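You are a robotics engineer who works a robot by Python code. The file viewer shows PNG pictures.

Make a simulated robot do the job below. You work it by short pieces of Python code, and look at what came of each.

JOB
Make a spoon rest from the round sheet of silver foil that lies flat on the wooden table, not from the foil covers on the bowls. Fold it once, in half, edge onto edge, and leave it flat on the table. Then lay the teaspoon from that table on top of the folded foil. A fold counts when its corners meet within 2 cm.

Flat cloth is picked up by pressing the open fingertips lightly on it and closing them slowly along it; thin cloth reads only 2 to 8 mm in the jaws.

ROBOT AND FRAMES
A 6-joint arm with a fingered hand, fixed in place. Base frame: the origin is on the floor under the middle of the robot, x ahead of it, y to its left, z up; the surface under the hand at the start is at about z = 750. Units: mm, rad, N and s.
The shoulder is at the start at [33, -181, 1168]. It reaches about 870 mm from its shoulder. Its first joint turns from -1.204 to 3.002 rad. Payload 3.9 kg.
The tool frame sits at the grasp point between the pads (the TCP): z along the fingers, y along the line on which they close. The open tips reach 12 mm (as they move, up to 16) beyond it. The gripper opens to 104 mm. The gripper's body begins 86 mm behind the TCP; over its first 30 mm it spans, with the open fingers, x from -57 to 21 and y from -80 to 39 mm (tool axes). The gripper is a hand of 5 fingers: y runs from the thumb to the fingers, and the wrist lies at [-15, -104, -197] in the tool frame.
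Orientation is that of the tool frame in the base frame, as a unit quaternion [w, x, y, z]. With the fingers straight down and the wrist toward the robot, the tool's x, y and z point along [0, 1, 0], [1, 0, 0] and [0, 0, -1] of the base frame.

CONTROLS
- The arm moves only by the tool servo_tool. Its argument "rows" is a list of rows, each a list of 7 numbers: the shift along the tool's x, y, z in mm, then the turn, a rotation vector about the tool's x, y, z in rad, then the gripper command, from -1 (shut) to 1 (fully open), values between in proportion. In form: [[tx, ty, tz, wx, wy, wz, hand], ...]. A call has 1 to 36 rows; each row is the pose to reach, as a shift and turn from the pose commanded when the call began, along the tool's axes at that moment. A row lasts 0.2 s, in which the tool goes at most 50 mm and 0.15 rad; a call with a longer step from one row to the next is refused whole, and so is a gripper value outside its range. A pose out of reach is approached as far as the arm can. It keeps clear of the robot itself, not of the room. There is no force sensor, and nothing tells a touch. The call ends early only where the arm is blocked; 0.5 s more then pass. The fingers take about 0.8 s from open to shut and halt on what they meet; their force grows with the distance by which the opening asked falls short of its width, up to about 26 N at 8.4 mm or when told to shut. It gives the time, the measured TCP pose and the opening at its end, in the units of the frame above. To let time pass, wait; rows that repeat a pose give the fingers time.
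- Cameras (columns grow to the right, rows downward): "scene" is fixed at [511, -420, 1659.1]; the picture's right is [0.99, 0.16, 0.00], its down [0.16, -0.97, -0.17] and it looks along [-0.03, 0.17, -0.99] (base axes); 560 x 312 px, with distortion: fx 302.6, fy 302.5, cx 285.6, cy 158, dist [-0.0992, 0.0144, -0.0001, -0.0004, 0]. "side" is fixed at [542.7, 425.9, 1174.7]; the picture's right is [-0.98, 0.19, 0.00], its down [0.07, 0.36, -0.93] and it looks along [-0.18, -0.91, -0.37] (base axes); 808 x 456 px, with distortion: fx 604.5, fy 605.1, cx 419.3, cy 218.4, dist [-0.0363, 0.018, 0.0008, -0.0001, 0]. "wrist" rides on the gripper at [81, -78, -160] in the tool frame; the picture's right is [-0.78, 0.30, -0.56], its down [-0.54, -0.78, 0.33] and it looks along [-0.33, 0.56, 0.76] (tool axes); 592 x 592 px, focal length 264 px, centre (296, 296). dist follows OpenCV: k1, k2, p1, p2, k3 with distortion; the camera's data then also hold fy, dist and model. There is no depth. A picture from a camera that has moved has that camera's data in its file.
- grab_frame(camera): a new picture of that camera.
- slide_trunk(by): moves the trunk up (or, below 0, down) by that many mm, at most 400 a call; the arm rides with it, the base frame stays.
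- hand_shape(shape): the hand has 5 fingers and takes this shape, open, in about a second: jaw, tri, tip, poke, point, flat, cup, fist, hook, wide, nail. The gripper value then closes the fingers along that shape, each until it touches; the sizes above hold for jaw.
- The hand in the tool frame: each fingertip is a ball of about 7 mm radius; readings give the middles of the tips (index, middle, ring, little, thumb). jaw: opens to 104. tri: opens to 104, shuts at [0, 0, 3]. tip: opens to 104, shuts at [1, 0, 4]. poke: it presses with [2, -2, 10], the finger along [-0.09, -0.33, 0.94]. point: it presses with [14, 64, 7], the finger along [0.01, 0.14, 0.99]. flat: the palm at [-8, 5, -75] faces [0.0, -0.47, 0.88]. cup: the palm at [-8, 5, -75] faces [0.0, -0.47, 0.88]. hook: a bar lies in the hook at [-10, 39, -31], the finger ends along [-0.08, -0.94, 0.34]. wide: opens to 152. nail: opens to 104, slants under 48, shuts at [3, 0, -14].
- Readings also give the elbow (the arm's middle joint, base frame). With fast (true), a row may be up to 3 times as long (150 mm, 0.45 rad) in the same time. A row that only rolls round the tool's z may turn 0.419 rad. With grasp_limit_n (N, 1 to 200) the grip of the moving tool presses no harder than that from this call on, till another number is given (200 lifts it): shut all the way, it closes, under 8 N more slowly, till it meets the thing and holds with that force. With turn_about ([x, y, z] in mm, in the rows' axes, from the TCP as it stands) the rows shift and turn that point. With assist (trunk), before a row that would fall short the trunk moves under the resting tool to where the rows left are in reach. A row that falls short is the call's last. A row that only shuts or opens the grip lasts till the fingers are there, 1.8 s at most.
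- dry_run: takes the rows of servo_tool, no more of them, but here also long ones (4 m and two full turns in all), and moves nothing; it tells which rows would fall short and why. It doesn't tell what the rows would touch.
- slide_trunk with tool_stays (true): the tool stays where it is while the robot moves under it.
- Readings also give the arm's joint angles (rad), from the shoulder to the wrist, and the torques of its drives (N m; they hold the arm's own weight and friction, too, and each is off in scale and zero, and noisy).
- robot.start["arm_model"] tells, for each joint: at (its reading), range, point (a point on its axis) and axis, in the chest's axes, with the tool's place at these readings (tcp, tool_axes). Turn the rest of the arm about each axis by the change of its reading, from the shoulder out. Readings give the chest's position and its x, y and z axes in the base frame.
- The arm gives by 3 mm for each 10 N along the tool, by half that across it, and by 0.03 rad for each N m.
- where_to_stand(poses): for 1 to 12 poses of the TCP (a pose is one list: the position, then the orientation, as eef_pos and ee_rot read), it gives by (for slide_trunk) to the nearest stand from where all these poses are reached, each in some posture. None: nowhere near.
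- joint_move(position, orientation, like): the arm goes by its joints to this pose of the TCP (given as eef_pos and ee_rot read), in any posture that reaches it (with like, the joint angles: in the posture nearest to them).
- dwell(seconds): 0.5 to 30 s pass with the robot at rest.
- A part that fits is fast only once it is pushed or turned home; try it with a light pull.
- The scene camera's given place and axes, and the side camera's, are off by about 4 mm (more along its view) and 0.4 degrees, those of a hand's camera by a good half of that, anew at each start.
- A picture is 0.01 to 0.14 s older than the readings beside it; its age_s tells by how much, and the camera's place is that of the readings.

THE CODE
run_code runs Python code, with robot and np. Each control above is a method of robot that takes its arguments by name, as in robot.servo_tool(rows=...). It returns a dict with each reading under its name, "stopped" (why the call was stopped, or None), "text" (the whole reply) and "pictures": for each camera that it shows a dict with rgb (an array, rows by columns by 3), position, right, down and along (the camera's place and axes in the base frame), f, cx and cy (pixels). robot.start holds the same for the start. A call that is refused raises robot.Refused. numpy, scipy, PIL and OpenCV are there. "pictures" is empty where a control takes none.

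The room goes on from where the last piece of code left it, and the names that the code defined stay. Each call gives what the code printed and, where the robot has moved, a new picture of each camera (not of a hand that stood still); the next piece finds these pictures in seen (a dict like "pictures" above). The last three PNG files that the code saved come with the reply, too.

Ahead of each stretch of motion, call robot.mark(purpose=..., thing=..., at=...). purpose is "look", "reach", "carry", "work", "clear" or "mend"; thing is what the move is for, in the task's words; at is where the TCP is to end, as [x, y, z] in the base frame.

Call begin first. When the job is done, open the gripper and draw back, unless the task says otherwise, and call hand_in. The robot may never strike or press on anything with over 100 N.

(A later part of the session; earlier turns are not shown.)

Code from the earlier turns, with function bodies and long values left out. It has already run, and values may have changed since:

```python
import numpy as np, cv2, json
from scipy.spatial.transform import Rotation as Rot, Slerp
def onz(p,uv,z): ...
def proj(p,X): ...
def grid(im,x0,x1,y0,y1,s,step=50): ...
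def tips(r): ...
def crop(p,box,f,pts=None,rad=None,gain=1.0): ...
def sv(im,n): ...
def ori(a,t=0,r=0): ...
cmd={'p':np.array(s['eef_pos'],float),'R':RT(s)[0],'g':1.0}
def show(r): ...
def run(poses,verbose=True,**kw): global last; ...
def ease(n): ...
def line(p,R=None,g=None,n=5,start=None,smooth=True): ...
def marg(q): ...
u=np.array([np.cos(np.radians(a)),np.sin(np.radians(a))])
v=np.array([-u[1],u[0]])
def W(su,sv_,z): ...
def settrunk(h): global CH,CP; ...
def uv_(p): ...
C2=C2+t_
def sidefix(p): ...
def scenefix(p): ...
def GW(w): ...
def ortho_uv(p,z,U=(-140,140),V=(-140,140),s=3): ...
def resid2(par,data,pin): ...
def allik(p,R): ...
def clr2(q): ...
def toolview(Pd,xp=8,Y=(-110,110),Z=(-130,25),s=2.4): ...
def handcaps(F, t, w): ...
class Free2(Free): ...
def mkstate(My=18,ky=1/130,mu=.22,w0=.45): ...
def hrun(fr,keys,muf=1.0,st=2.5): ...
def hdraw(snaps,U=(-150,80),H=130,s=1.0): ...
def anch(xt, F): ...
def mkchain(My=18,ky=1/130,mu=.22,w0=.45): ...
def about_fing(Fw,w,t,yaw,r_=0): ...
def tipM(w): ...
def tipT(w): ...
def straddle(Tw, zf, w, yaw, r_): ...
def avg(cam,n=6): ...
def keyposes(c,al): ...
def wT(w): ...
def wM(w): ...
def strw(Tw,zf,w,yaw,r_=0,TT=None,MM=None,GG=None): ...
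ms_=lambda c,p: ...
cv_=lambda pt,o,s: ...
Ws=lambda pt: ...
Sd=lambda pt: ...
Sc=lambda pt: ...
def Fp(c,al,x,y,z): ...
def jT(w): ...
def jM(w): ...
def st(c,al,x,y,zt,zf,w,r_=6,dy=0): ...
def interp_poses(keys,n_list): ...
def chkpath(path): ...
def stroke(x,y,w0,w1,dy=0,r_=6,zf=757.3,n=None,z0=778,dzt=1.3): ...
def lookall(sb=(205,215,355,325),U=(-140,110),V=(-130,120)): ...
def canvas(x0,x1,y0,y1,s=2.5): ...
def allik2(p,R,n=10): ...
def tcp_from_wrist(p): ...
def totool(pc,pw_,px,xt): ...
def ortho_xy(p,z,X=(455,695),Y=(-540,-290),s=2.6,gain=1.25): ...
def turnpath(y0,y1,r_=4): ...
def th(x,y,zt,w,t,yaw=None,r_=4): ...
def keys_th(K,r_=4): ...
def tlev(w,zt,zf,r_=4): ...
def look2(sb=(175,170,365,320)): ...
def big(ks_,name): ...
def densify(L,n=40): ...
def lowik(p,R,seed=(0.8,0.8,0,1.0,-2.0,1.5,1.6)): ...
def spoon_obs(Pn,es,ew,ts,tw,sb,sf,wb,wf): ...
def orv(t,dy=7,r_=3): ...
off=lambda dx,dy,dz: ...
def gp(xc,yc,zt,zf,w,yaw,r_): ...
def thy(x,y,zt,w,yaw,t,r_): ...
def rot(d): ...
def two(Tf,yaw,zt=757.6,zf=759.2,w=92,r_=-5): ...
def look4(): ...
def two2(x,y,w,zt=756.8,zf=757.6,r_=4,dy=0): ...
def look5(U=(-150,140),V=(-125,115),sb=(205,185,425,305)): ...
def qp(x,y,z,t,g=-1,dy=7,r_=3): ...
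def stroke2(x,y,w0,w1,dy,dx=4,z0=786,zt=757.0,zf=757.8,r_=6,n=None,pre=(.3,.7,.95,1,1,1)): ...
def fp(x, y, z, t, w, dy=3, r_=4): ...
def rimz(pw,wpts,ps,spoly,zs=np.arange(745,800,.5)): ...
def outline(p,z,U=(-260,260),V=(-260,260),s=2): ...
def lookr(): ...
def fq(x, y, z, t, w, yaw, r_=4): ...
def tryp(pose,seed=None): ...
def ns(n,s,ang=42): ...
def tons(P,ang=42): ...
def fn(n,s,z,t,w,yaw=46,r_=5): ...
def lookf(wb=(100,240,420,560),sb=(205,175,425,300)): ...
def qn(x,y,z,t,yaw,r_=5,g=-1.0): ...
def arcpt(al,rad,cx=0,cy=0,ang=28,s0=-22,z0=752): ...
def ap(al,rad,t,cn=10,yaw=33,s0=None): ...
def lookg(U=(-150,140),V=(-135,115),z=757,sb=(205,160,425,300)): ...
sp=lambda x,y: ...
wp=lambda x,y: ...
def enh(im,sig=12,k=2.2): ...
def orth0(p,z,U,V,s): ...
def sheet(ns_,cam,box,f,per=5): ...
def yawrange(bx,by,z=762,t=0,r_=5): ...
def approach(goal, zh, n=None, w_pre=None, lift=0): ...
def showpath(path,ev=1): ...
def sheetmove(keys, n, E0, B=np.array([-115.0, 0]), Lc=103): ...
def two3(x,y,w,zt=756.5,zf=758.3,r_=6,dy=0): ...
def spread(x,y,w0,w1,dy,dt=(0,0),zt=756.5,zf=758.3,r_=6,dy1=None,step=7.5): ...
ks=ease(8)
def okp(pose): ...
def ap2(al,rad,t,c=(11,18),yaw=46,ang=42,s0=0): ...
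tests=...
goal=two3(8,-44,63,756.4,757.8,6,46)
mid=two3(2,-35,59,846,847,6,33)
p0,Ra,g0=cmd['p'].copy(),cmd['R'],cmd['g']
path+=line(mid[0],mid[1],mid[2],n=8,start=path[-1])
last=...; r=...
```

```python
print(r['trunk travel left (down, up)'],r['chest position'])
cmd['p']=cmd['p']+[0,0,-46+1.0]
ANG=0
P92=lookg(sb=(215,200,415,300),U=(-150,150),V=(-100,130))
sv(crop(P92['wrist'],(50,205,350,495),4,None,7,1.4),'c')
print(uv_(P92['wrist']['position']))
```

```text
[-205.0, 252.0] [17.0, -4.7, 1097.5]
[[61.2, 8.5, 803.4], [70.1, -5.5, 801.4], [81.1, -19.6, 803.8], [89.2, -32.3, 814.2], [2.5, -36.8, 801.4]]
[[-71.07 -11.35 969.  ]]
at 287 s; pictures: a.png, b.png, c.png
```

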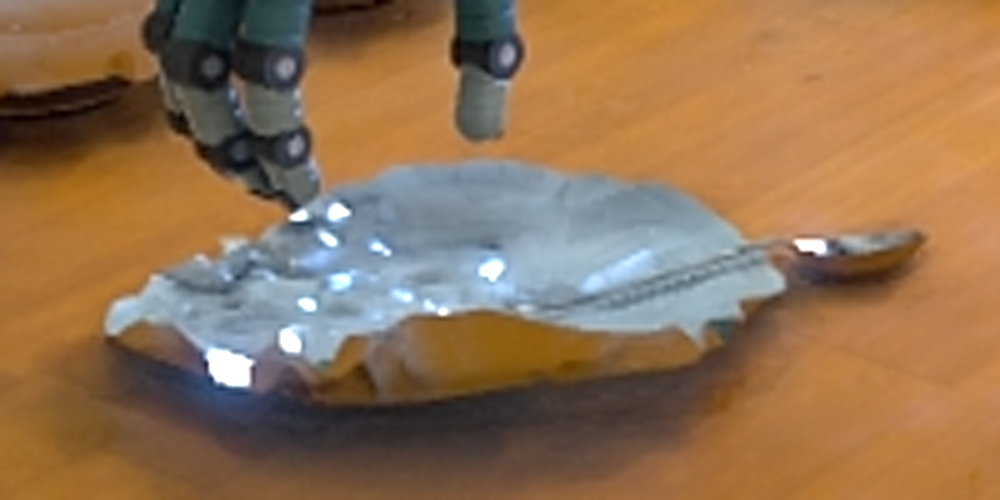

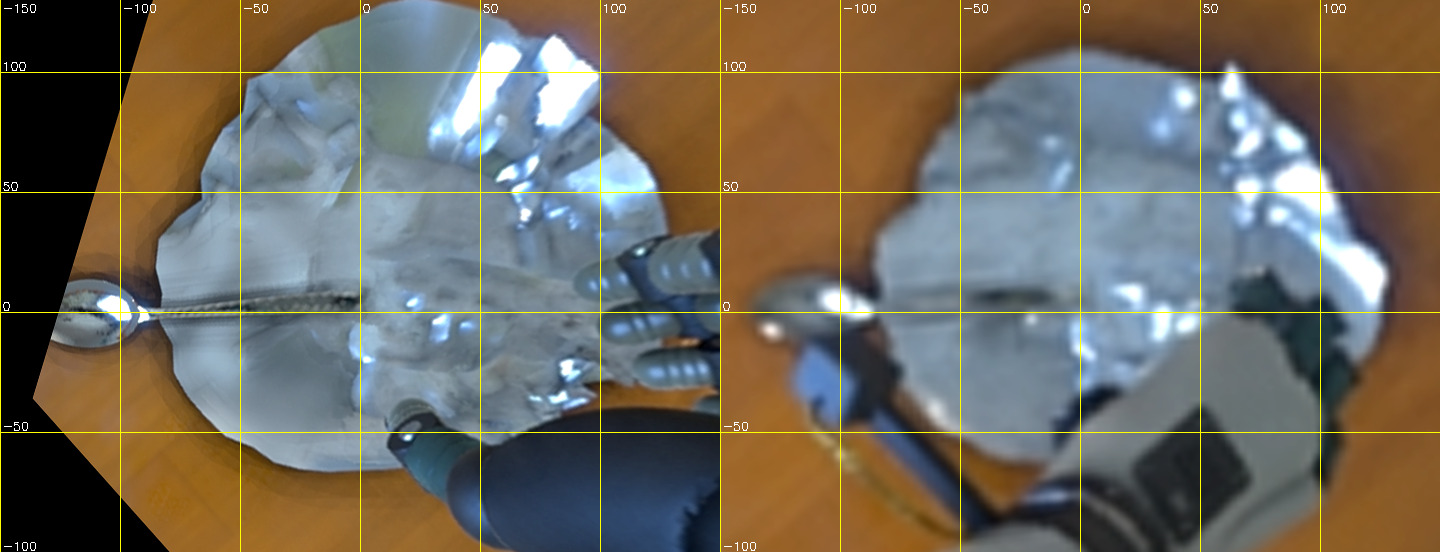

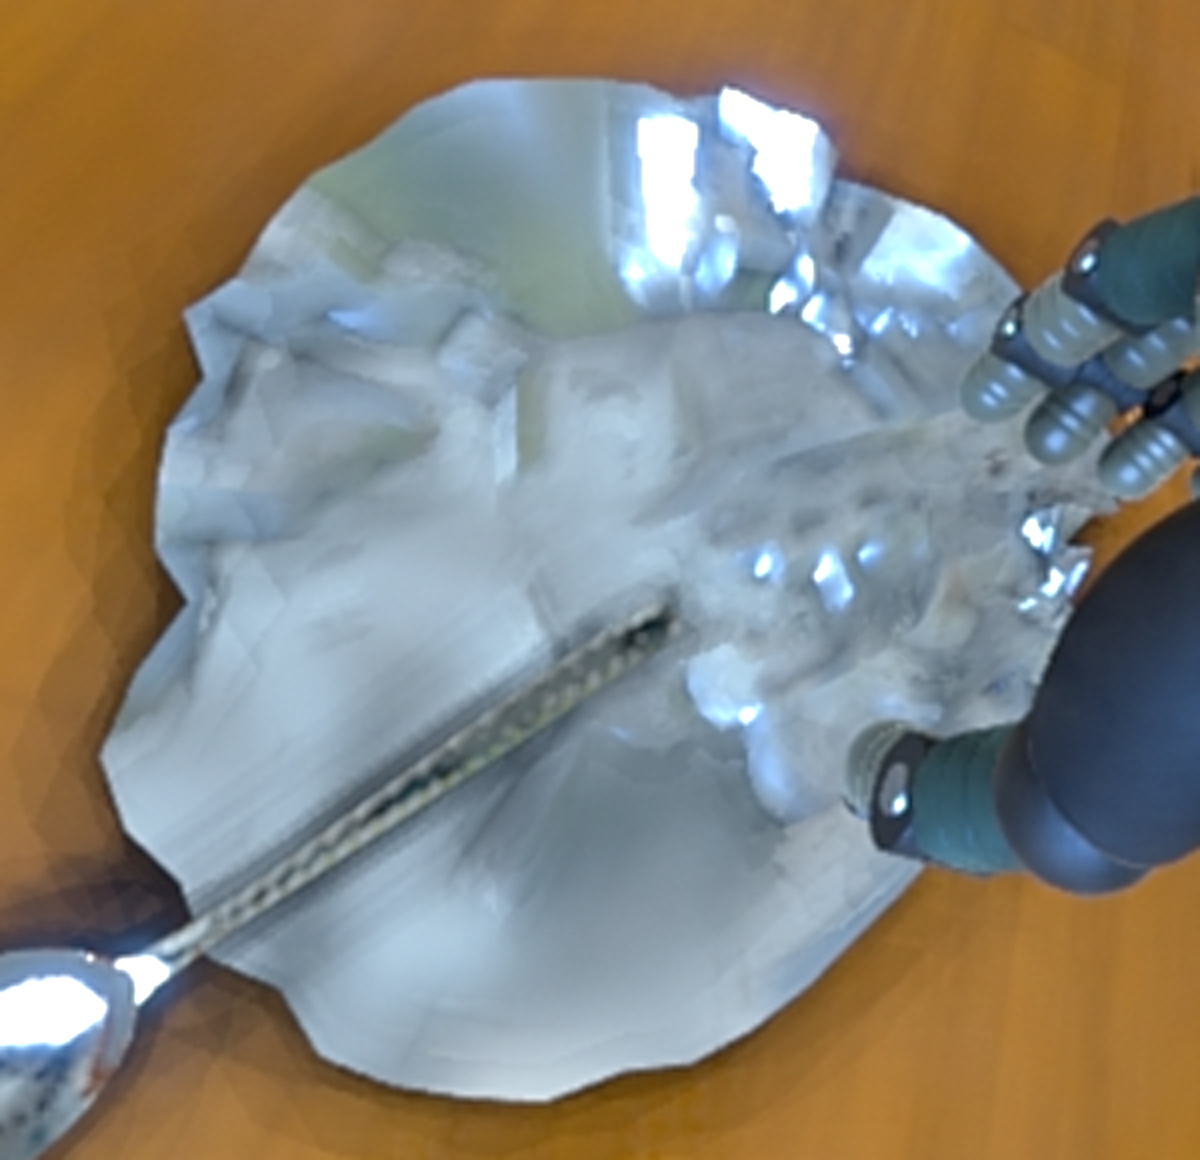

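```python
goal=two3(10,-40,60,756.4,757.6,6,45)
p0,Ra=cmd['p'].copy(),cmd['R'];sl=Slerp([0,1],Rot.concatenate([Ra,goal[1]]))
D=[(np.r_[(p0+(goal[0]-p0)*k)[:2],z],sl(k),GW(w_)) for k,z,w_ in zip((.3,.7,1,1,1,1),(800,793,783,772,763,goal[0][2]),(56,56,60,60,60,60))]
S=[two3(8,-42,65,756.4,757.6,6,45),two3(7,-44,70,756.4,757.6,6,45)]
c0=np.array([24.,18]);c1=np.array([14.,17]);rel=np.array([7,-44.])-c0
for k in ease(10):
    xy=c0+(c1-c0)*k+rot(-43*k)@rel;S.append(two3(xy[0],xy[1],70,756.4,757.6,6,45-43*k))
showpath(D[2:]+S,2)
if chkpath(D+S):
    robot.mark(purpose='work',thing='foil sheet',at=S[-1][0].tolist())
    run(D[:3],verbose=True,grasp_limit_n=200)
    r=run(D[3:]+S,grasp_limit_n=1)
    P93=lookg(sb=(215,190,415,310),U=(-150,150),V=(-110,130))
    sv(crop(P93['wrist'],(60,150,420,560),3,None,7,1.4),'c')
```

```text
[11.0, -40.0, 778.0] [72.0, 4.0, 780.0] 60
[11.0, -40.0, 758.0] [72.0, 4.0, 760.0] 60
[9.0, -42.0, 754.0] [73.0, 6.0, 755.0] 65
[7.0, -44.0, 754.0] [75.0, 6.0, 755.0] 70
[-4.0, -41.0, 754.0] [71.0, -1.0, 755.0] 70
[-18.0, -34.0, 754.0] [63.0, -11.0, 755.0] 70
[-31.0, -25.0, 754.0] [54.0, -20.0, 755.0] 70
[-39.0, -18.0, 754.0] [46.0, -25.0, 755.0] 70
18 step 11 0.111 clear [144.0, 130.0, 117.0, 117.0, 109.0, 105.0, 108.0] every row is in reach
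t 289.2 stopped None pos [ 577.3 -463.8  781.3] err [ 0.09  1.48 -1.7 ] roterr(deg) [0.34 0.05 0.08] w 60.5
 tips tool [[5.7, 37.1, 4.2], [-11.0, 36.8, 4.4], [-28.5, 38.4, 0.1], [-41.6, 40.6, -12.1], [-0.3, -37.5, 3.4]]
 tips world [[597.1, -431.7, 779.5], [609.5, -442.7, 777.5], [623.9, -453.3, 779.9], [635.9, -461.4, 790.7], [552.8, -491.9, 776.1]]
 q [1.121, 0.757, 0.0, 0.431, -2.039, 1.595, 1.637] tau [15.35, 7.15, -0.34, 6.88, 1.72, -0.03, -0.06]
t 292.7 stopped None pos [ 539.1 -470.5  763.5] err [-3.04 -1.03  5.15] roterr(deg) [0.04 0.39 0.08] w 68.3
 tips tool [[5.8, 41.6, 4.2], [-10.9, 39.0, 3.7], [-27.9, 34.9, -0.5], [-42.2, 37.2, -12.8], [-2.8, -39.9, 2.7]]
 tips world [[579.9, -459.9, 761.2], [579.1, -476.7, 759.9], [576.8, -494.4, 762.1], [580.4, -509.7, 772.9], [499.8, -477.2, 759.3]]
 q [0.461, 0.988, 0.0, 1.21, -1.833, 1.079, 2.686] tau [6.97, 9.14, -0.45, 2.16, 0.66, 0.16, -0.1]
[[40.9, -9.3, 761.2], [39.0, -26.0, 759.9], [35.5, -43.5, 762.1], [38.0, -58.9, 772.9], [-40.2, -20.9, 759.3]]
at 293 s; pictures: scene, wrist, side, a.png, b.png, c.png
```

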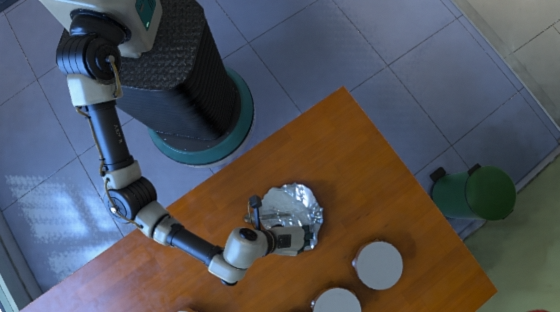

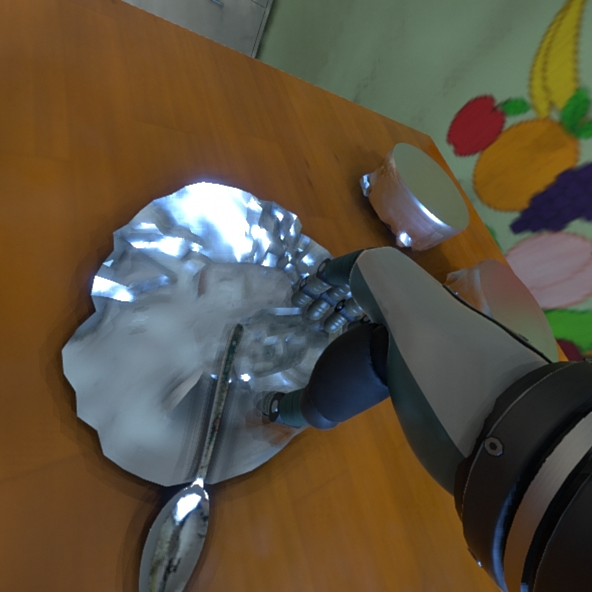

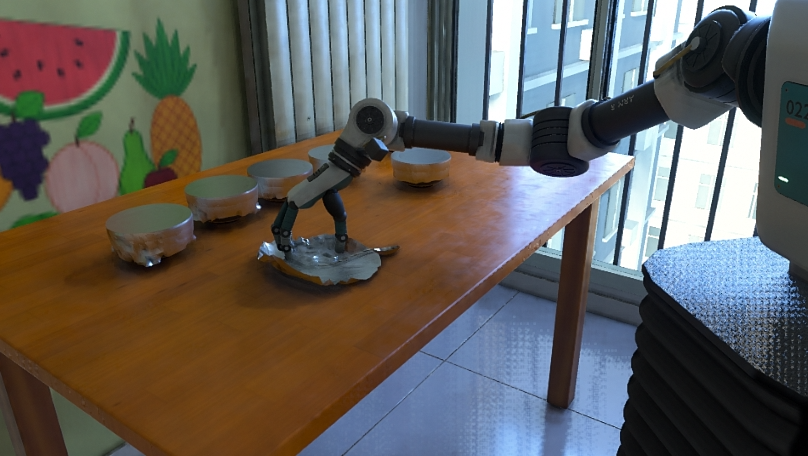

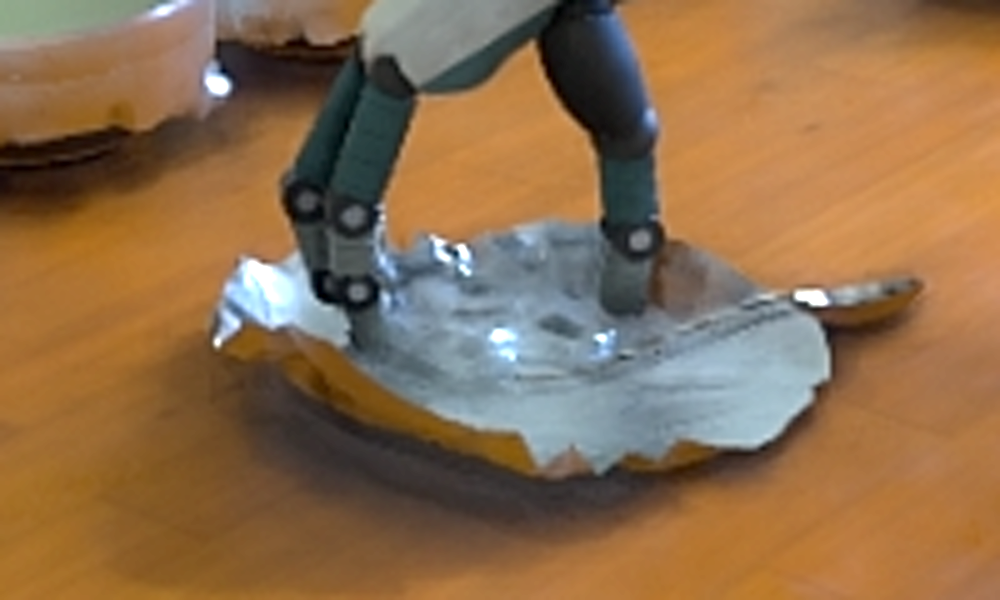

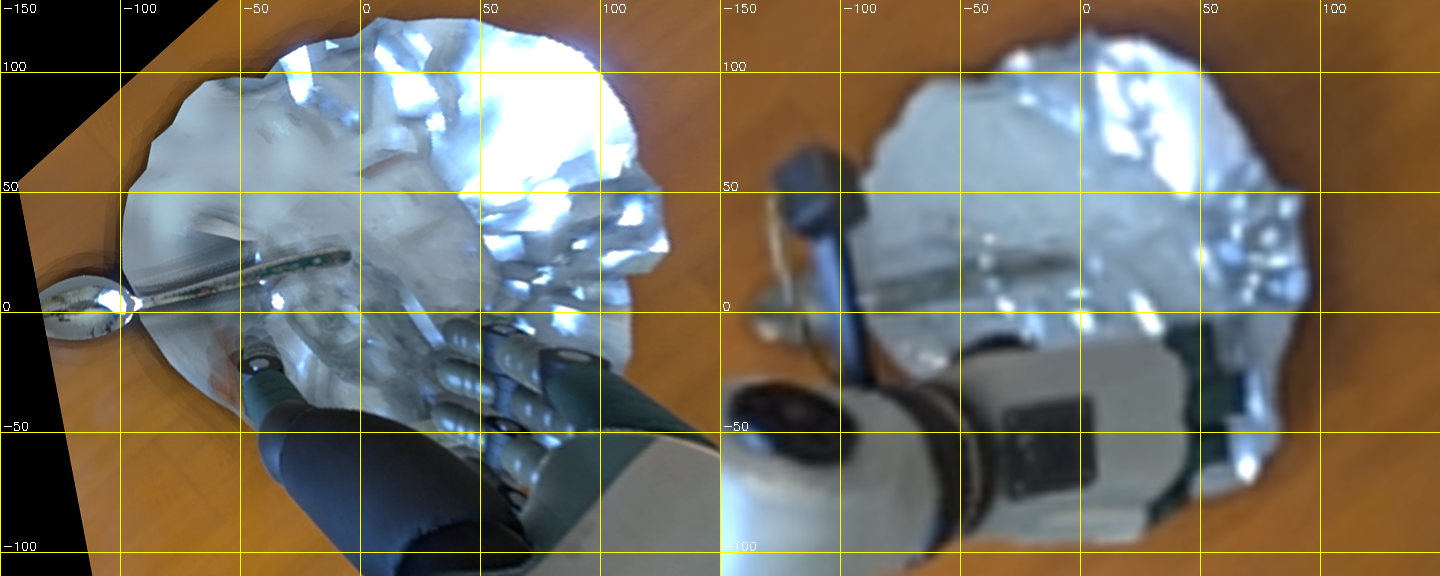

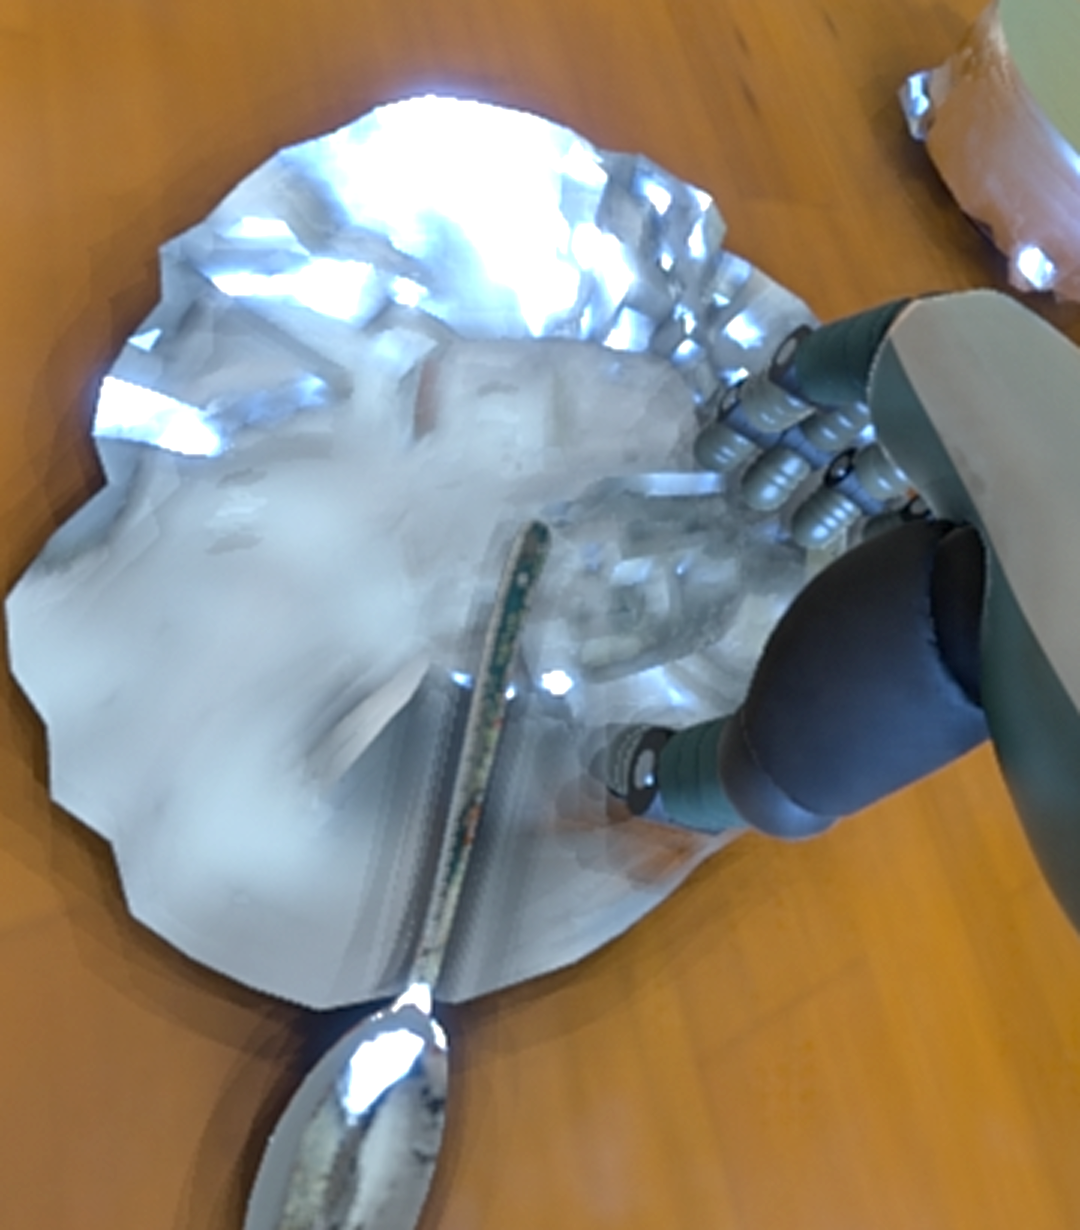

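```python
cmd['p']=cmd['p']+[0,0,-1.0]
CF=np.array([6.5,17.5]);AN=41
def FN(n,s): return CF+ns(n,s,AN)
def toF(P): 
    P=np.atleast_2d(P);return np.c_[(P[:,:2]-CF)@rot(AN),P[:,2:]]
def fN(n,s,z,t,w,yaw=None,r_=5):
    x,y=FN(n,s);return fq(x,y,z,t,w,AN+4 if yaw is None else yaw,r_)
def qN(n,s,z,t,g=-1.0,yaw=None,r_=5):
    x,y=FN(n,s);return qn(x,y,z,t,AN+4 if yaw is None else yaw,r_,g)
goal=fN(108,4,790,23,40)
print(okp(goal),okp(fN(102,4,768,23,40)),okp(qN(78,4,774,23)))
p0,Ra,g0=cmd['p'].copy(),cmd['R'],cmd['g'];sl=Slerp([0,1],Rot.concatenate([Ra,goal[1]]))
ks=[0,0,.05,.17,.32,.48,.64,.79,.91,.98,1,1]
zs=[768,783,798,810,818,821,821,820,817,812,806,goal[0][2]]
path=[(np.r_[(p0+(goal[0]-p0)*k)[:2],z],sl(k),g0 if i<2 else GW(36) if i<9 else goal[2]) for i,(k,z) in enumerate(zip(ks,zs))]
def showF(path,ev=1):
    for p,R,g in path[::ev]:
        w=(g+1)/2*152;print(np.round(toF(uv_(p+R.apply(wT(w))))[0]).tolist(),np.round(toF(uv_(p+R.apply(wM(w))))[0]).tolist(),round(w))
showF(path)
def lookF(U=(-150,140),V=(-100,140),z=760,sb=(215,180,415,320)):
    Pn={c:avg(c,3) for c in ('side','wrist','scene')};T=tips(last)
    print(np.round(toF(uv_(T)),1).tolist())
    sv(crop(sidefix(Pn['side']),sb,5,None,7,1.6),'a')
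    sv(np.hstack([ortho_uv(Pn['wrist'],z,U,V,2.5),ortho_uv(scenefix(Pn['scene']),z,U,V,2.5)]),'b');return Pn
if chkpath(path):
    robot.mark(purpose='reach',thing='rim of the foil',at=path[-1][0].tolist())
    r=run(path,grasp_limit_n=200)
    P94=lookF()
```

```text
(0.0, np.float64(0.77), 0.23, 146) (0.0, np.float64(0.76), 0.27, 136) (0.0, np.float64(0.73), 0.27, 138)
[-57.0, 4.0, 763.0] [1.0, -58.0, 765.0] 70
[-57.0, 4.0, 778.0] [1.0, -58.0, 780.0] 70
[-39.0, -6.0, 795.0] [-6.0, -45.0, 794.0] 36
[-27.0, -4.0, 808.0] [9.0, -40.0, 804.0] 36
[-12.0, -2.0, 818.0] [27.0, -34.0, 811.0] 36
[4.0, 0.0, 822.0] [47.0, -28.0, 812.0] 36
[21.0, 2.0, 824.0] [66.0, -21.0, 811.0] 36
[38.0, 4.0, 825.0] [83.0, -14.0, 808.0] 36
[51.0, 6.0, 823.0] [97.0, -9.0, 804.0] 36
[57.0, 6.0, 820.0] [107.0, -6.0, 797.0] 40
[59.0, 7.0, 814.0] [109.0, -5.0, 791.0] 40
[59.0, 7.0, 810.0] [109.0, -5.0, 788.0] 40
12 step 19 0.129 clear [113.0, 118.0, 124.0, -99.0, 146.0] every row is in reach
t 296.4 stopped None pos [ 599.5 -370.7  803.7] err [-0.65 -0.02  1.26] roterr(deg) [ 0.12  0.1  -0.07] w 38.1
 tips tool [[5.8, 26.9, 4.2], [-10.6, 26.5, 3.7], [-28.1, 27.5, -0.5], [-42.3, 28.7, -12.1], [0.3, -27.8, 3.3]]
 tips world [[611.7, -349.8, 789.8], [622.7, -362.0, 789.1], [636.7, -373.2, 791.1], [651.0, -380.3, 800.1], [580.1, -389.3, 811.6]]
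 q [1.164, 0.52, 0.0, 0.787, -2.597, 1.792, 2.093] tau [18.7, 3.8, -0.34, 6.93, 1.32, -0.16, -0.12]
[[108.7, 12.6, 789.8], [108.0, -3.8, 789.1], [109.9, -21.6, 791.1], [115.0, -36.8, 800.1], [58.5, 7.0, 811.6]]
at 296 s; pictures: scene, wrist, side, a.png, b.png
```

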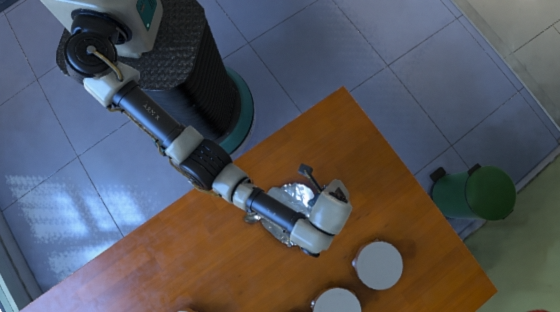

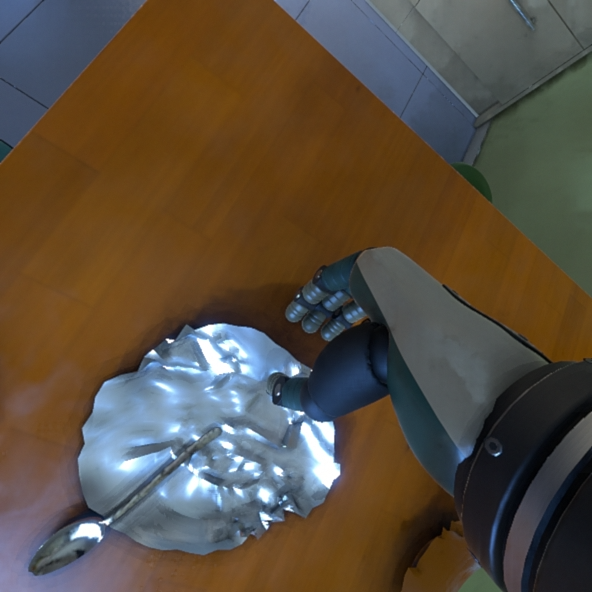

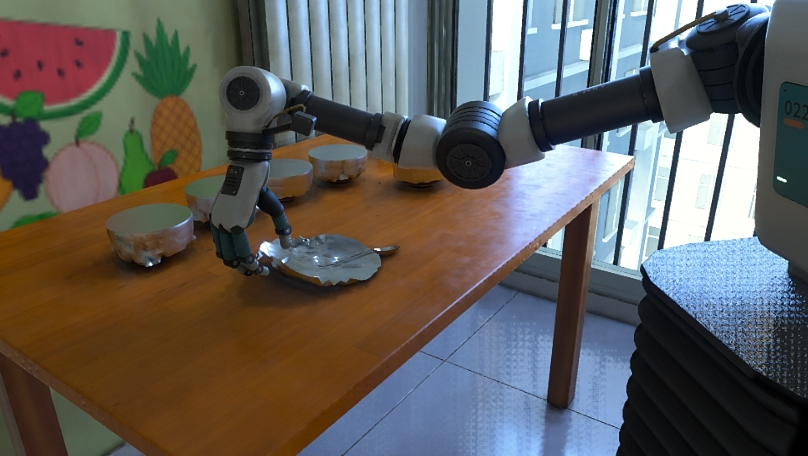

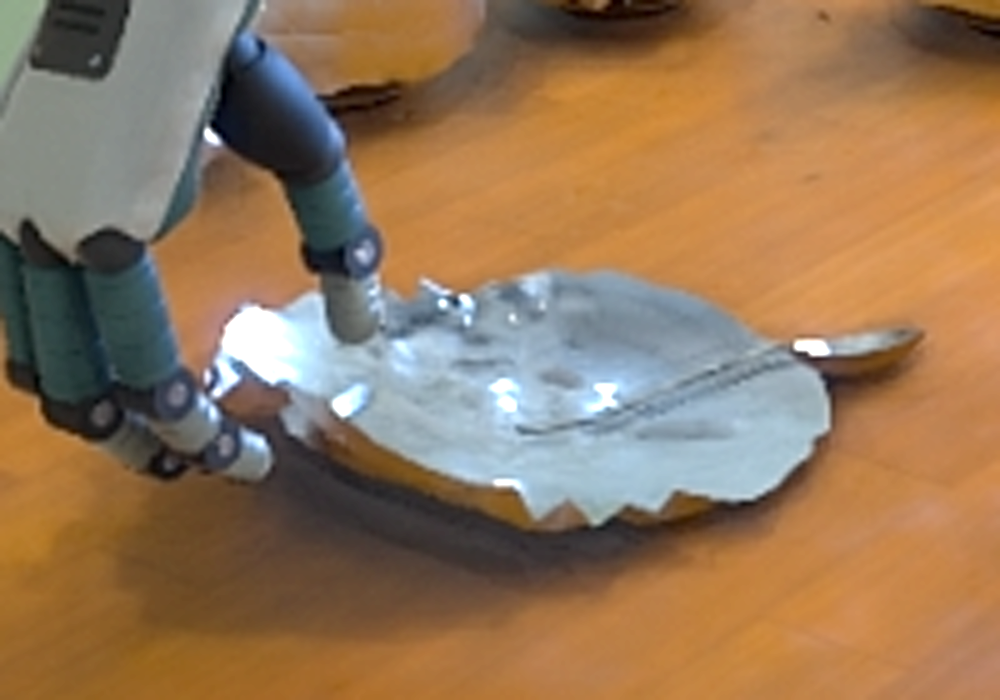

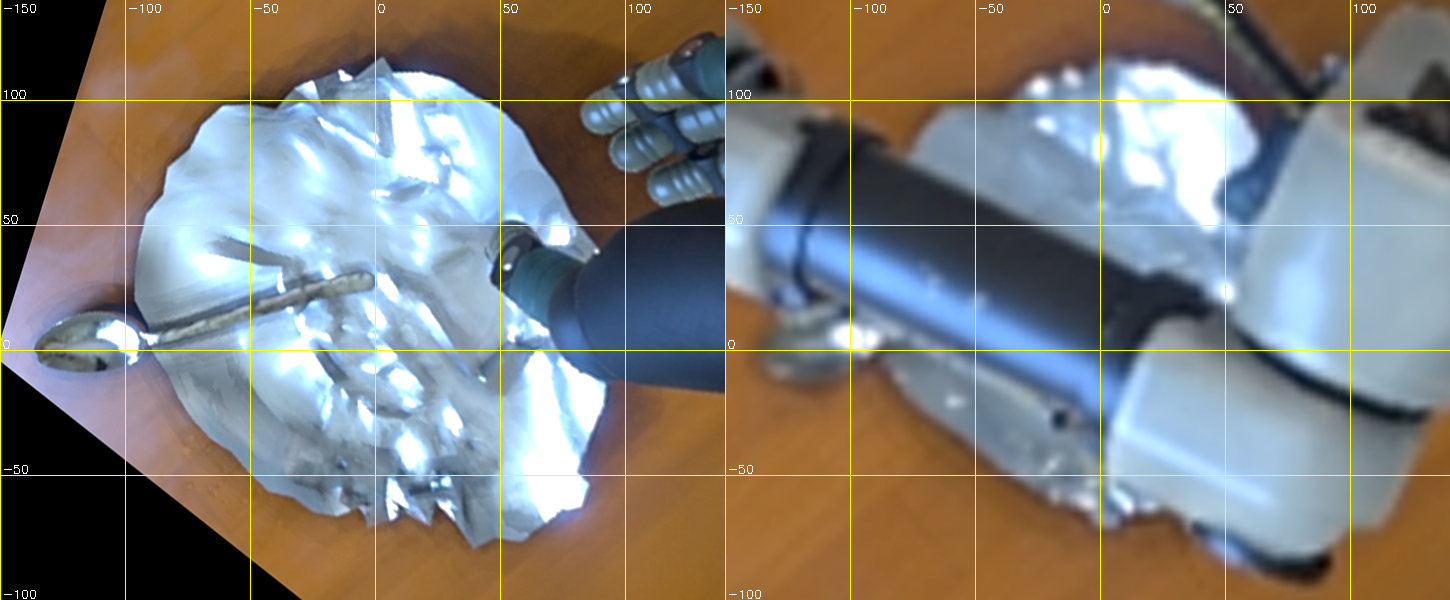

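```python
def orthoF(p,z,N=(-130,130),S_=(-130,130),s=4,gain=1.1):
    ns_=np.arange(N[0],N[1],1/s);ss=np.arange(S_[1],S_[0],-1/s);A_,B_=np.meshgrid(ns_,ss)
    xy=CF+np.c_[A_.ravel(),B_.ravel()]@rot(AN).T;XY=C2+xy[:,:1]*u+xy[:,1:]*v
    q=proj(p,np.c_[XY,np.full(len(XY),z)]).astype(np.float32)
    im=cv2.remap(p['rgb'],q[:,0].reshape(A_.shape),q[:,1].reshape(A_.shape),cv2.INTER_CUBIC)
    im=(255*np.clip(im/255.*gain,0,1)).astype(np.uint8);return grid(im,N[0],N[1],S_[0],S_[1],s)
pw=avg('wrist',6);psf=sidefix(avg('side',10))
sv(orthoF(pw,757,gain=1.0),'a');sv(crop(psf,(250,225,410,295),8,None,7,1.6),'b');print(toF(uv_(pw['position'])))
```

```text
[[ 79.01  72.18 986.9 ]]
at 296 s; pictures: a.png, b.png
```

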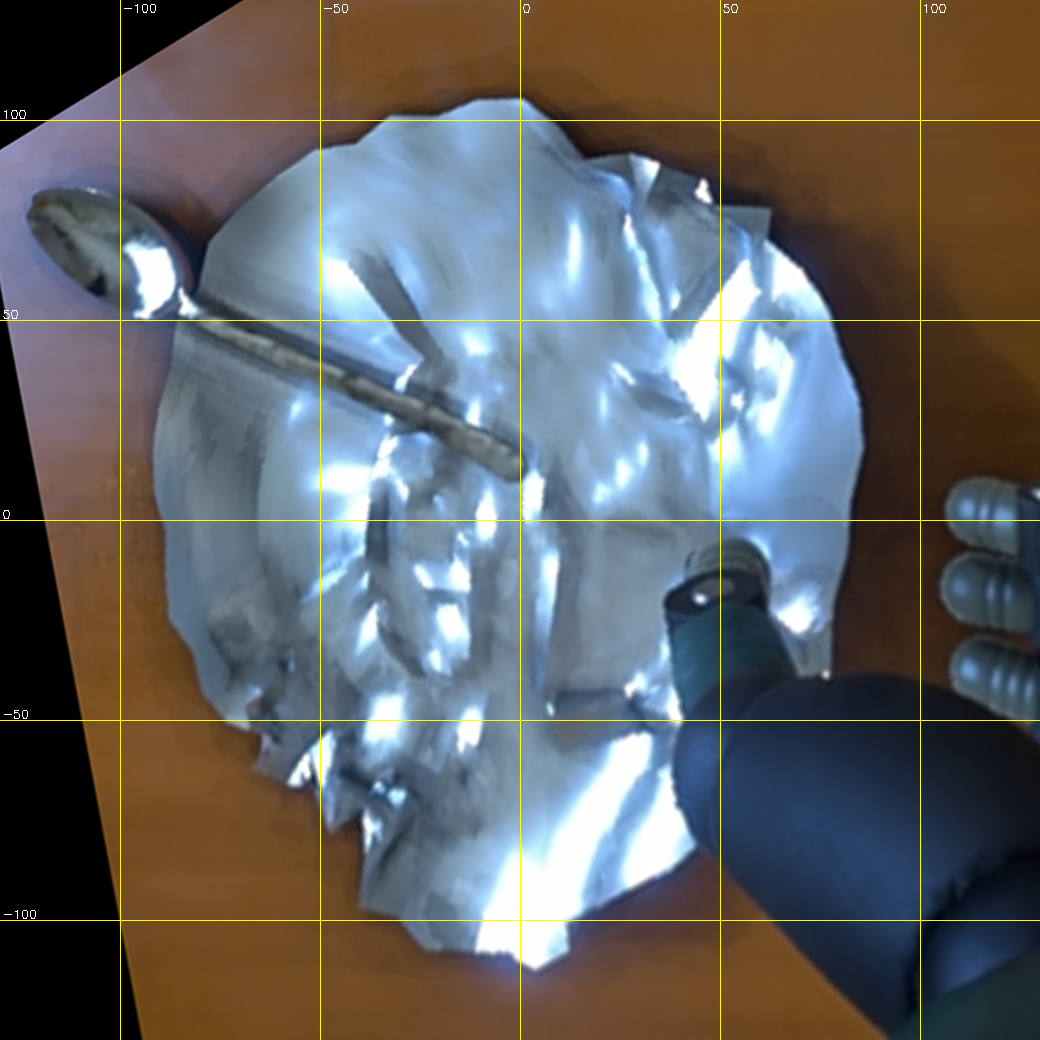

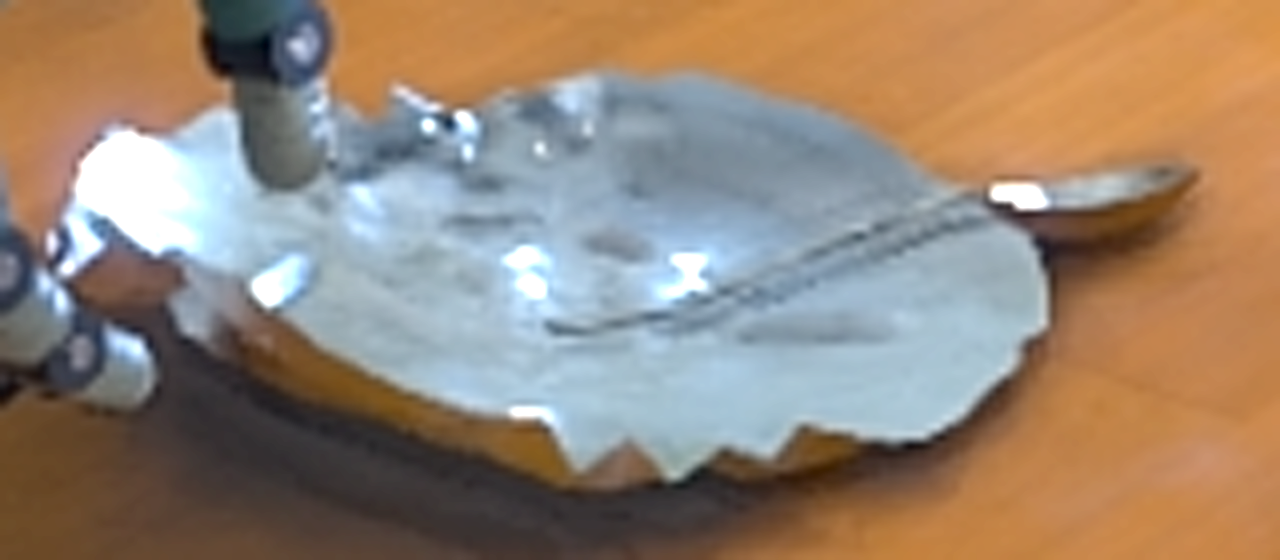

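```python
sp=lambda x,y:(250+x/8-.5,225+y/8-.5)
poly=[sp(*q) for q in [(1045,325),(1020,360),(960,420),(915,442),(860,435),(800,428),(775,460),(720,448),(675,480),(630,443),(580,470),(545,422),(480,420),(430,405),(370,372),(280,315),(235,275),(180,260),(110,235),(60,275),(50,245),(75,185),(115,128),(165,138),(225,105),(340,105),(395,90),(470,110),(520,90),(600,73),(690,73),(780,100),(860,130),(920,175),(985,200),(1030,235),(1048,280)]]
def rimF(pw,pts,zapp,ps,poly,zs=np.arange(745,815,.5)):
    csf=np.array(poly,np.float32).reshape(-1,1,2)
    for n_,s_ in pts:
        px=proj(pw,W(*FN(n_,s_),zapp)[None])[0]
        X=np.array([onz(pw,[px],z)[0] for z in zs]);q=proj(ps,X)
        d=np.array([cv2.pointPolygonTest(csf,(float(x),float(y)),True) for x,y in q]);k=np.where(np.sign(d[1:])!=np.sign(d[:-1]))[0]
        print((n_,s_),[np.round(toF(uv_(X[i]))[0]).tolist()+['in' if d[i+1]>0 else 'out'] for i in k])
rimF(pw,[(72,60),(80,44),(85,25),(84,10),(82,0),(80,-15),(78,-35),(40,-85),(12,-100),(4,-112),(-22,-107),(-40,-96),(-65,-62),(-80,-43),(-88,-24),(-90,0),(-91,20),(-87,42),(-78,70),(-52,92),(0,105)],757,psf,poly)
```

```text
(72, 60) [[73.0, 61.0, 780.0, 'in']]
(80, 44) [[80.0, 48.0, 787.0, 'in']]
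(85, 25) [[84.0, 33.0, 794.0, 'in']]
(84, 10) [[83.0, 21.0, 798.0, 'in']]
(82, 0) [[81.0, 13.0, 798.0, 'in']]
(80, -15) [[80.0, -0.0, 796.0, 'in']]
(78, -35) [[78.0, -17.0, 796.0, 'in']]
(40, -85) [[40.0, -84.0, 758.0, 'in'], [45.0, -65.0, 786.0, 'out']]
(12, -100) [[18.0, -84.0, 778.0, 'out']]
(4, -112) [[8.0, -103.0, 768.0, 'out']]
(-22, -107) [[-19.0, -101.0, 764.0, 'out']]
(-40, -96) [[-38.0, -93.0, 761.0, 'out']]
(-65, -62) [[-61.0, -59.0, 763.0, 'out']]
(-80, -43) [[-71.0, -36.0, 770.0, 'out']]
(-88, -24) [[-77.0, -18.0, 772.0, 'out']]
(-90, 0) [[-81.0, 4.0, 770.0, 'out']]
(-91, 20) [[-87.0, 21.0, 763.0, 'out']]
(-87, 42) [[-86.0, 42.0, 758.0, 'out']]
(-78, 70) []
(-52, 92) [[-51.0, 92.0, 758.0, 'in'], [-33.0, 89.0, 790.0, 'out']]
(0, 105) [[1.0, 105.0, 758.0, 'in']]
at 296 s; pictures: none, as the robot has not moved
```

```python
CF=CF+ns(0,0,AN)
SP=11
path=[fN(104,7,783,23,40),fN(96,9.5,779,23,40),fN(87,SP,777.5,23,36),fN(81,SP,777.5,23,28),fN(79,SP,777.5,23,18),fN(78,SP,777.5,23,9),fN(77.5,SP,777.8,23,4)]
showF(path)
if chkpath(path):
    robot.mark(purpose='reach',thing='rim of the foil',at=path[-1][0].tolist())
    r=run(path,grasp_limit_n=8)
    P95=lookF(sb=(205,190,385,310))
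    sv(crop(P95['wrist'],(200,280,360,420),6,tips(last),7,1.2),'c')
```

```text
[55.0, 10.0, 803.0] [105.0, -2.0, 781.0] 40
[47.0, 12.0, 799.0] [97.0, 1.0, 777.0] 40
[42.0, 14.0, 796.0] [88.0, 2.0, 775.0] 36
[43.0, 14.0, 793.0] [82.0, 2.0, 775.0] 28
[51.0, 14.0, 789.0] [80.0, 2.0, 775.0] 18
[58.0, 14.0, 786.0] [79.0, 2.0, 775.0] 9
[62.0, 14.0, 784.0] [78.0, 2.0, 775.0] 4
7 step 9 0.0 clear [138.0, 126.0, 127.0, 127.0] every row is in reach
t 298.2 stopped None pos [ 585.1 -375.9  783.5] err [-0.25 -0.32  0.29] roterr(deg) [ 0.12  0.1  -0.07] w 6.5
 tips tool [[6.2, 8.8, 4.5], [-10.1, 10.7, 4.5], [-27.6, 9.5, 1.0], [-43.1, 11.1, -12.4], [-0.4, -12.1, 2.8]]
 tips world [[585.1, -366.6, 776.5], [597.4, -377.3, 774.4], [609.7, -390.1, 776.6], [625.8, -397.5, 787.0], [576.5, -384.7, 785.6]]
 q [1.08, 0.545, 0.0, 0.857, -2.548, 1.782, 2.103] tau [17.42, 5.44, -0.32, 7.22, 1.41, -0.13, -0.08]
[[78.1, 19.5, 776.5], [79.3, 3.3, 774.4], [78.9, -14.5, 776.6], [85.0, -31.1, 787.0], [59.3, 12.8, 785.6]]
at 299 s; pictures: scene, wrist, side, a.png, b.png, c.png
```

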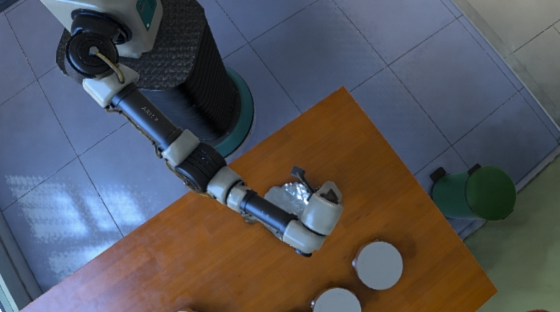

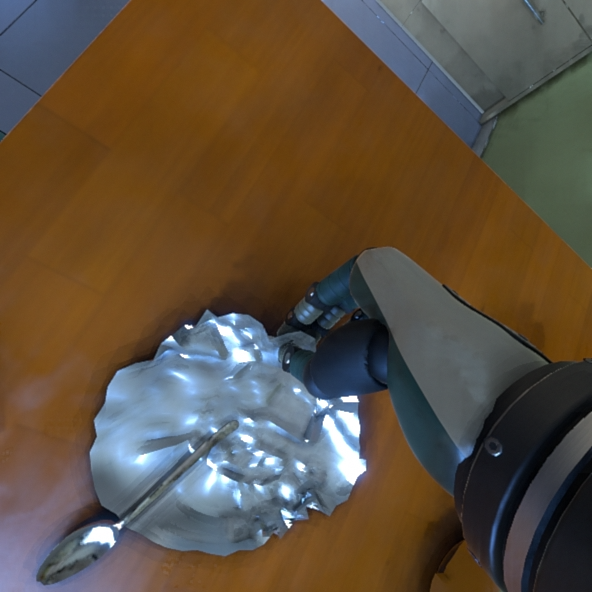

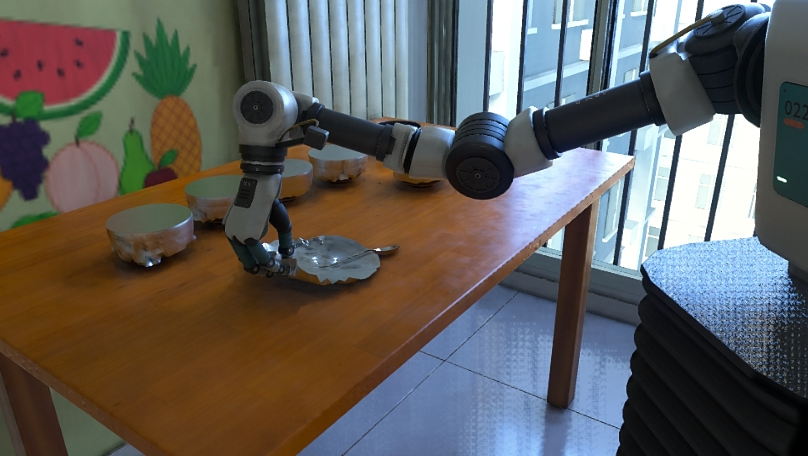

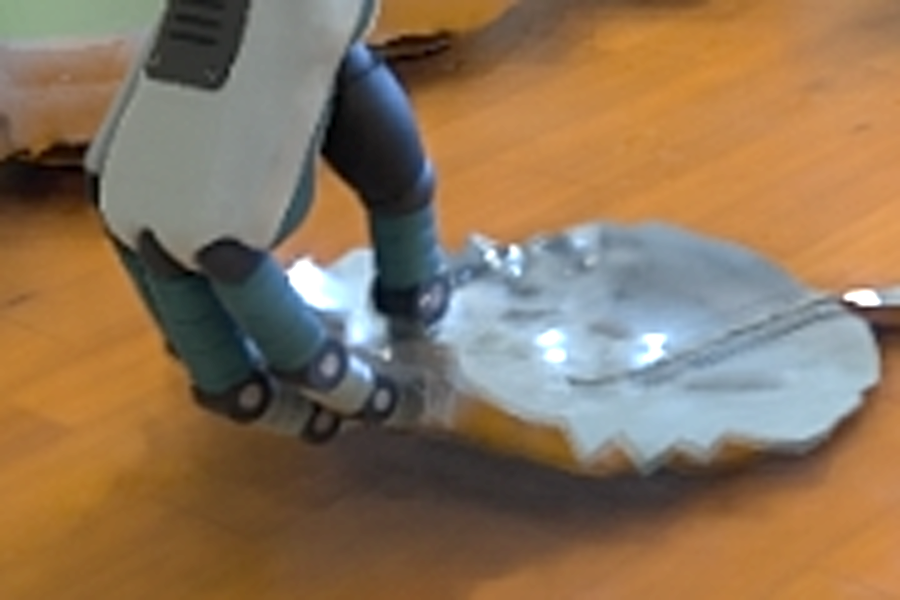

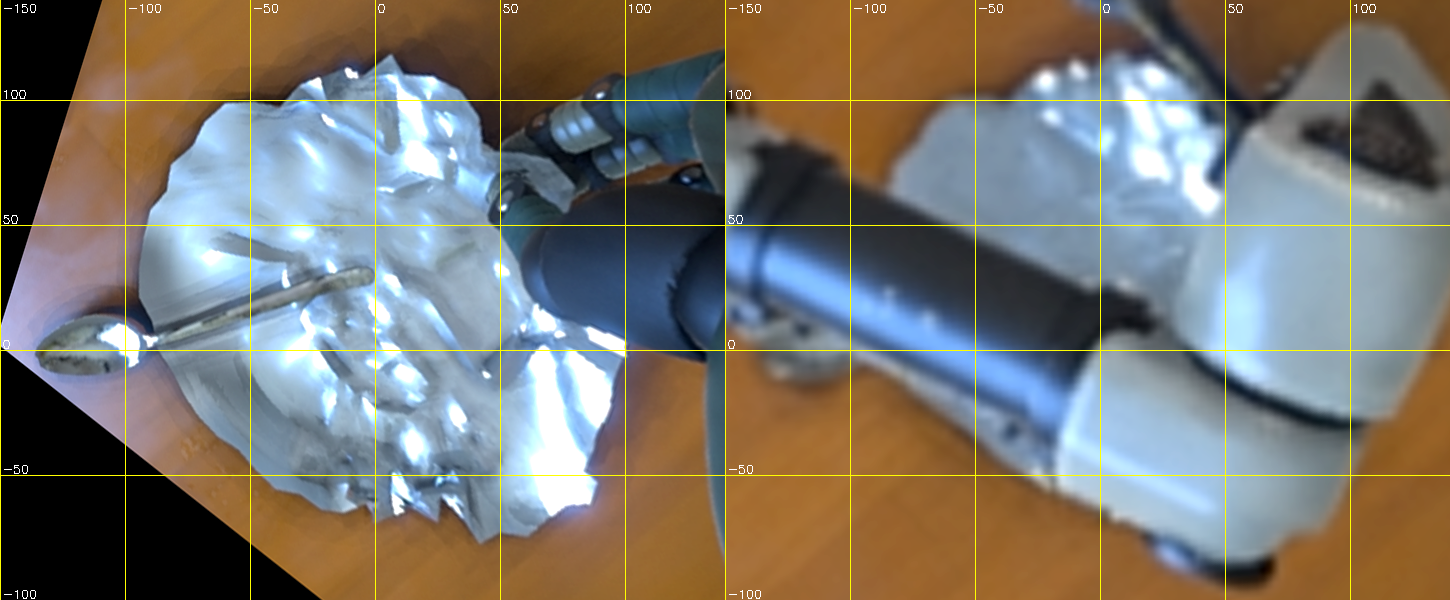

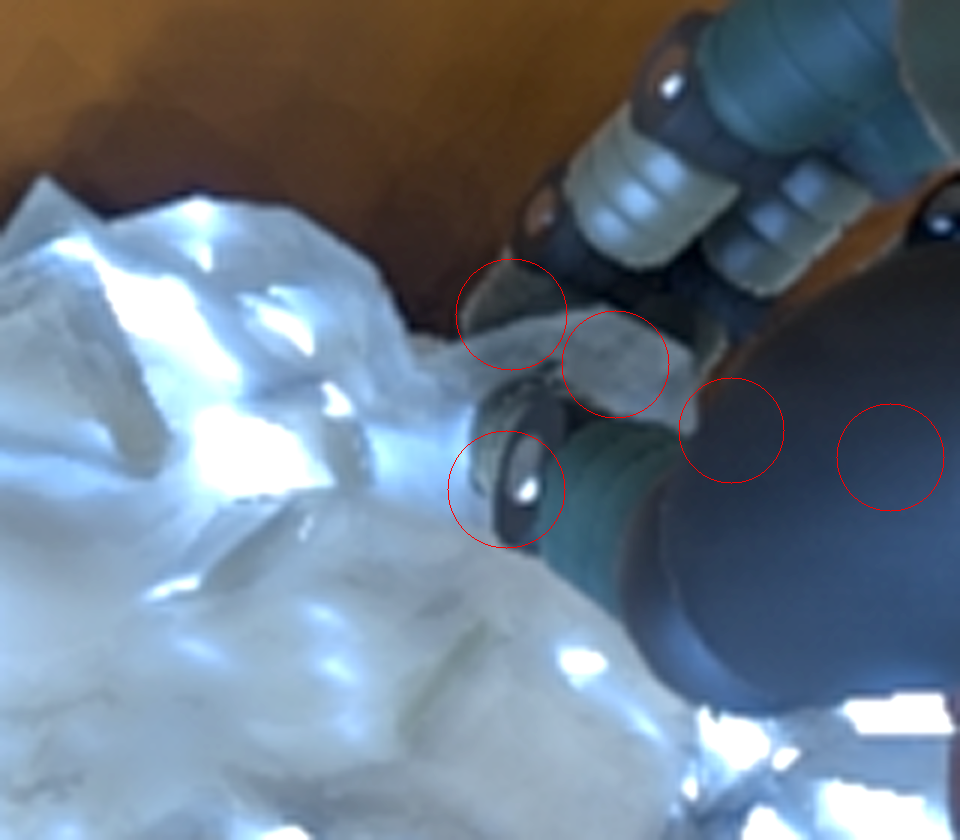

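```python
r=robot.grab_frame(camera='wrist');print({k:r[k] for k in r if k not in('pictures','text')})
if 'fingertips' in r: last=r;print(np.round(toF(uv_(tips(r))),1))
```

```text
{'stopped': None, 'taken': ''}
at 299 s; pictures: none, as the robot has not moved
```

```python
GP=GW(0.5)
print(np.round(toF(uv_(cmd['p']+cmd['R'].apply([0,0,4])+np.array([-1.0,-0.8,2.2]))),1))
def aN(al,rad,t,cn=10.5,s=12,g=None,yaw=None,r_=5): return qN(cn+rad*np.cos(np.radians(al)),s,752+rad*np.sin(np.radians(al)),t,GP if g is None else g,yaw,r_)
path=[(cmd['p'],cmd['R'],GP)]+[qN(72.5,12,782,23,GP),qN(75,12,784,23,GP)]
als=26.4+(80-26.4)*np.sin(np.linspace(0,np.pi/2,9)[1:])
path+=[aN(al,np.interp(al,[26,50,80],[72,74,75]),np.interp(al,[26,80],[23,3])) for al in als]
print(np.round(toF(uv_(np.array([p+R.apply([0,0,4]) for p,R,g in path])))).tolist())
if chkpath(path):
    robot.mark(purpose='work',thing='foil sheet',at=path[-1][0].tolist())
    r=run(path,grasp_limit_n=6)
    P96=lookF(sb=(215,170,415,310))
    sv(orthoF(P96['wrist'],757,s=3.5,gain=1.2),'c')
```

```text
[[ 69.1  13.5 781.7]]
[[70.0, 13.0, 780.0], [74.0, 12.0, 780.0], [76.0, 12.0, 782.0], [70.0, 12.0, 794.0], [62.0, 12.0, 804.0], [53.0, 12.0, 811.0], [44.0, 12.0, 817.0], [36.0, 12.0, 820.0], [30.0, 12.0, 822.0], [26.0, 12.0, 823.0], [25.0, 12.0, 824.0]]
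11 step 13 0.07 clear [127.0, 128.0, 122.0, 121.0, 121.0] every row is in reach
t 301.9 stopped None pos [ 551.6 -410.3  827.5] err [-1.61 -0.51 -0.14] roterr(deg) [0.18 0.26 0.27] w 0.8
 tips tool [[6.6, 5.4, 4.6], [-11.5, 6.2, 3.2], [-27.7, 0.0, 1.4], [-42.5, 3.7, -11.5], [0.2, -6.0, 1.8]]
 tips world [[550.3, -401.7, 823.2], [563.7, -413.9, 822.9], [571.0, -429.8, 823.5], [585.3, -437.9, 834.8], [547.1, -414.4, 826.0]]
 q [0.88, 0.798, 0.0, 1.03, -1.963, 1.67, 2.107] tau [14.93, 8.29, -0.31, 5.47, 1.49, -0.19, -0.11]
[[28.6, 19.3, 823.2], [29.5, 1.2, 822.9], [23.4, -15.2, 823.5], [27.8, -31.1, 834.8], [17.4, 12.6, 826.0]]
at 302 s; pictures: scene, wrist, side, a.png, b.png, c.png
```

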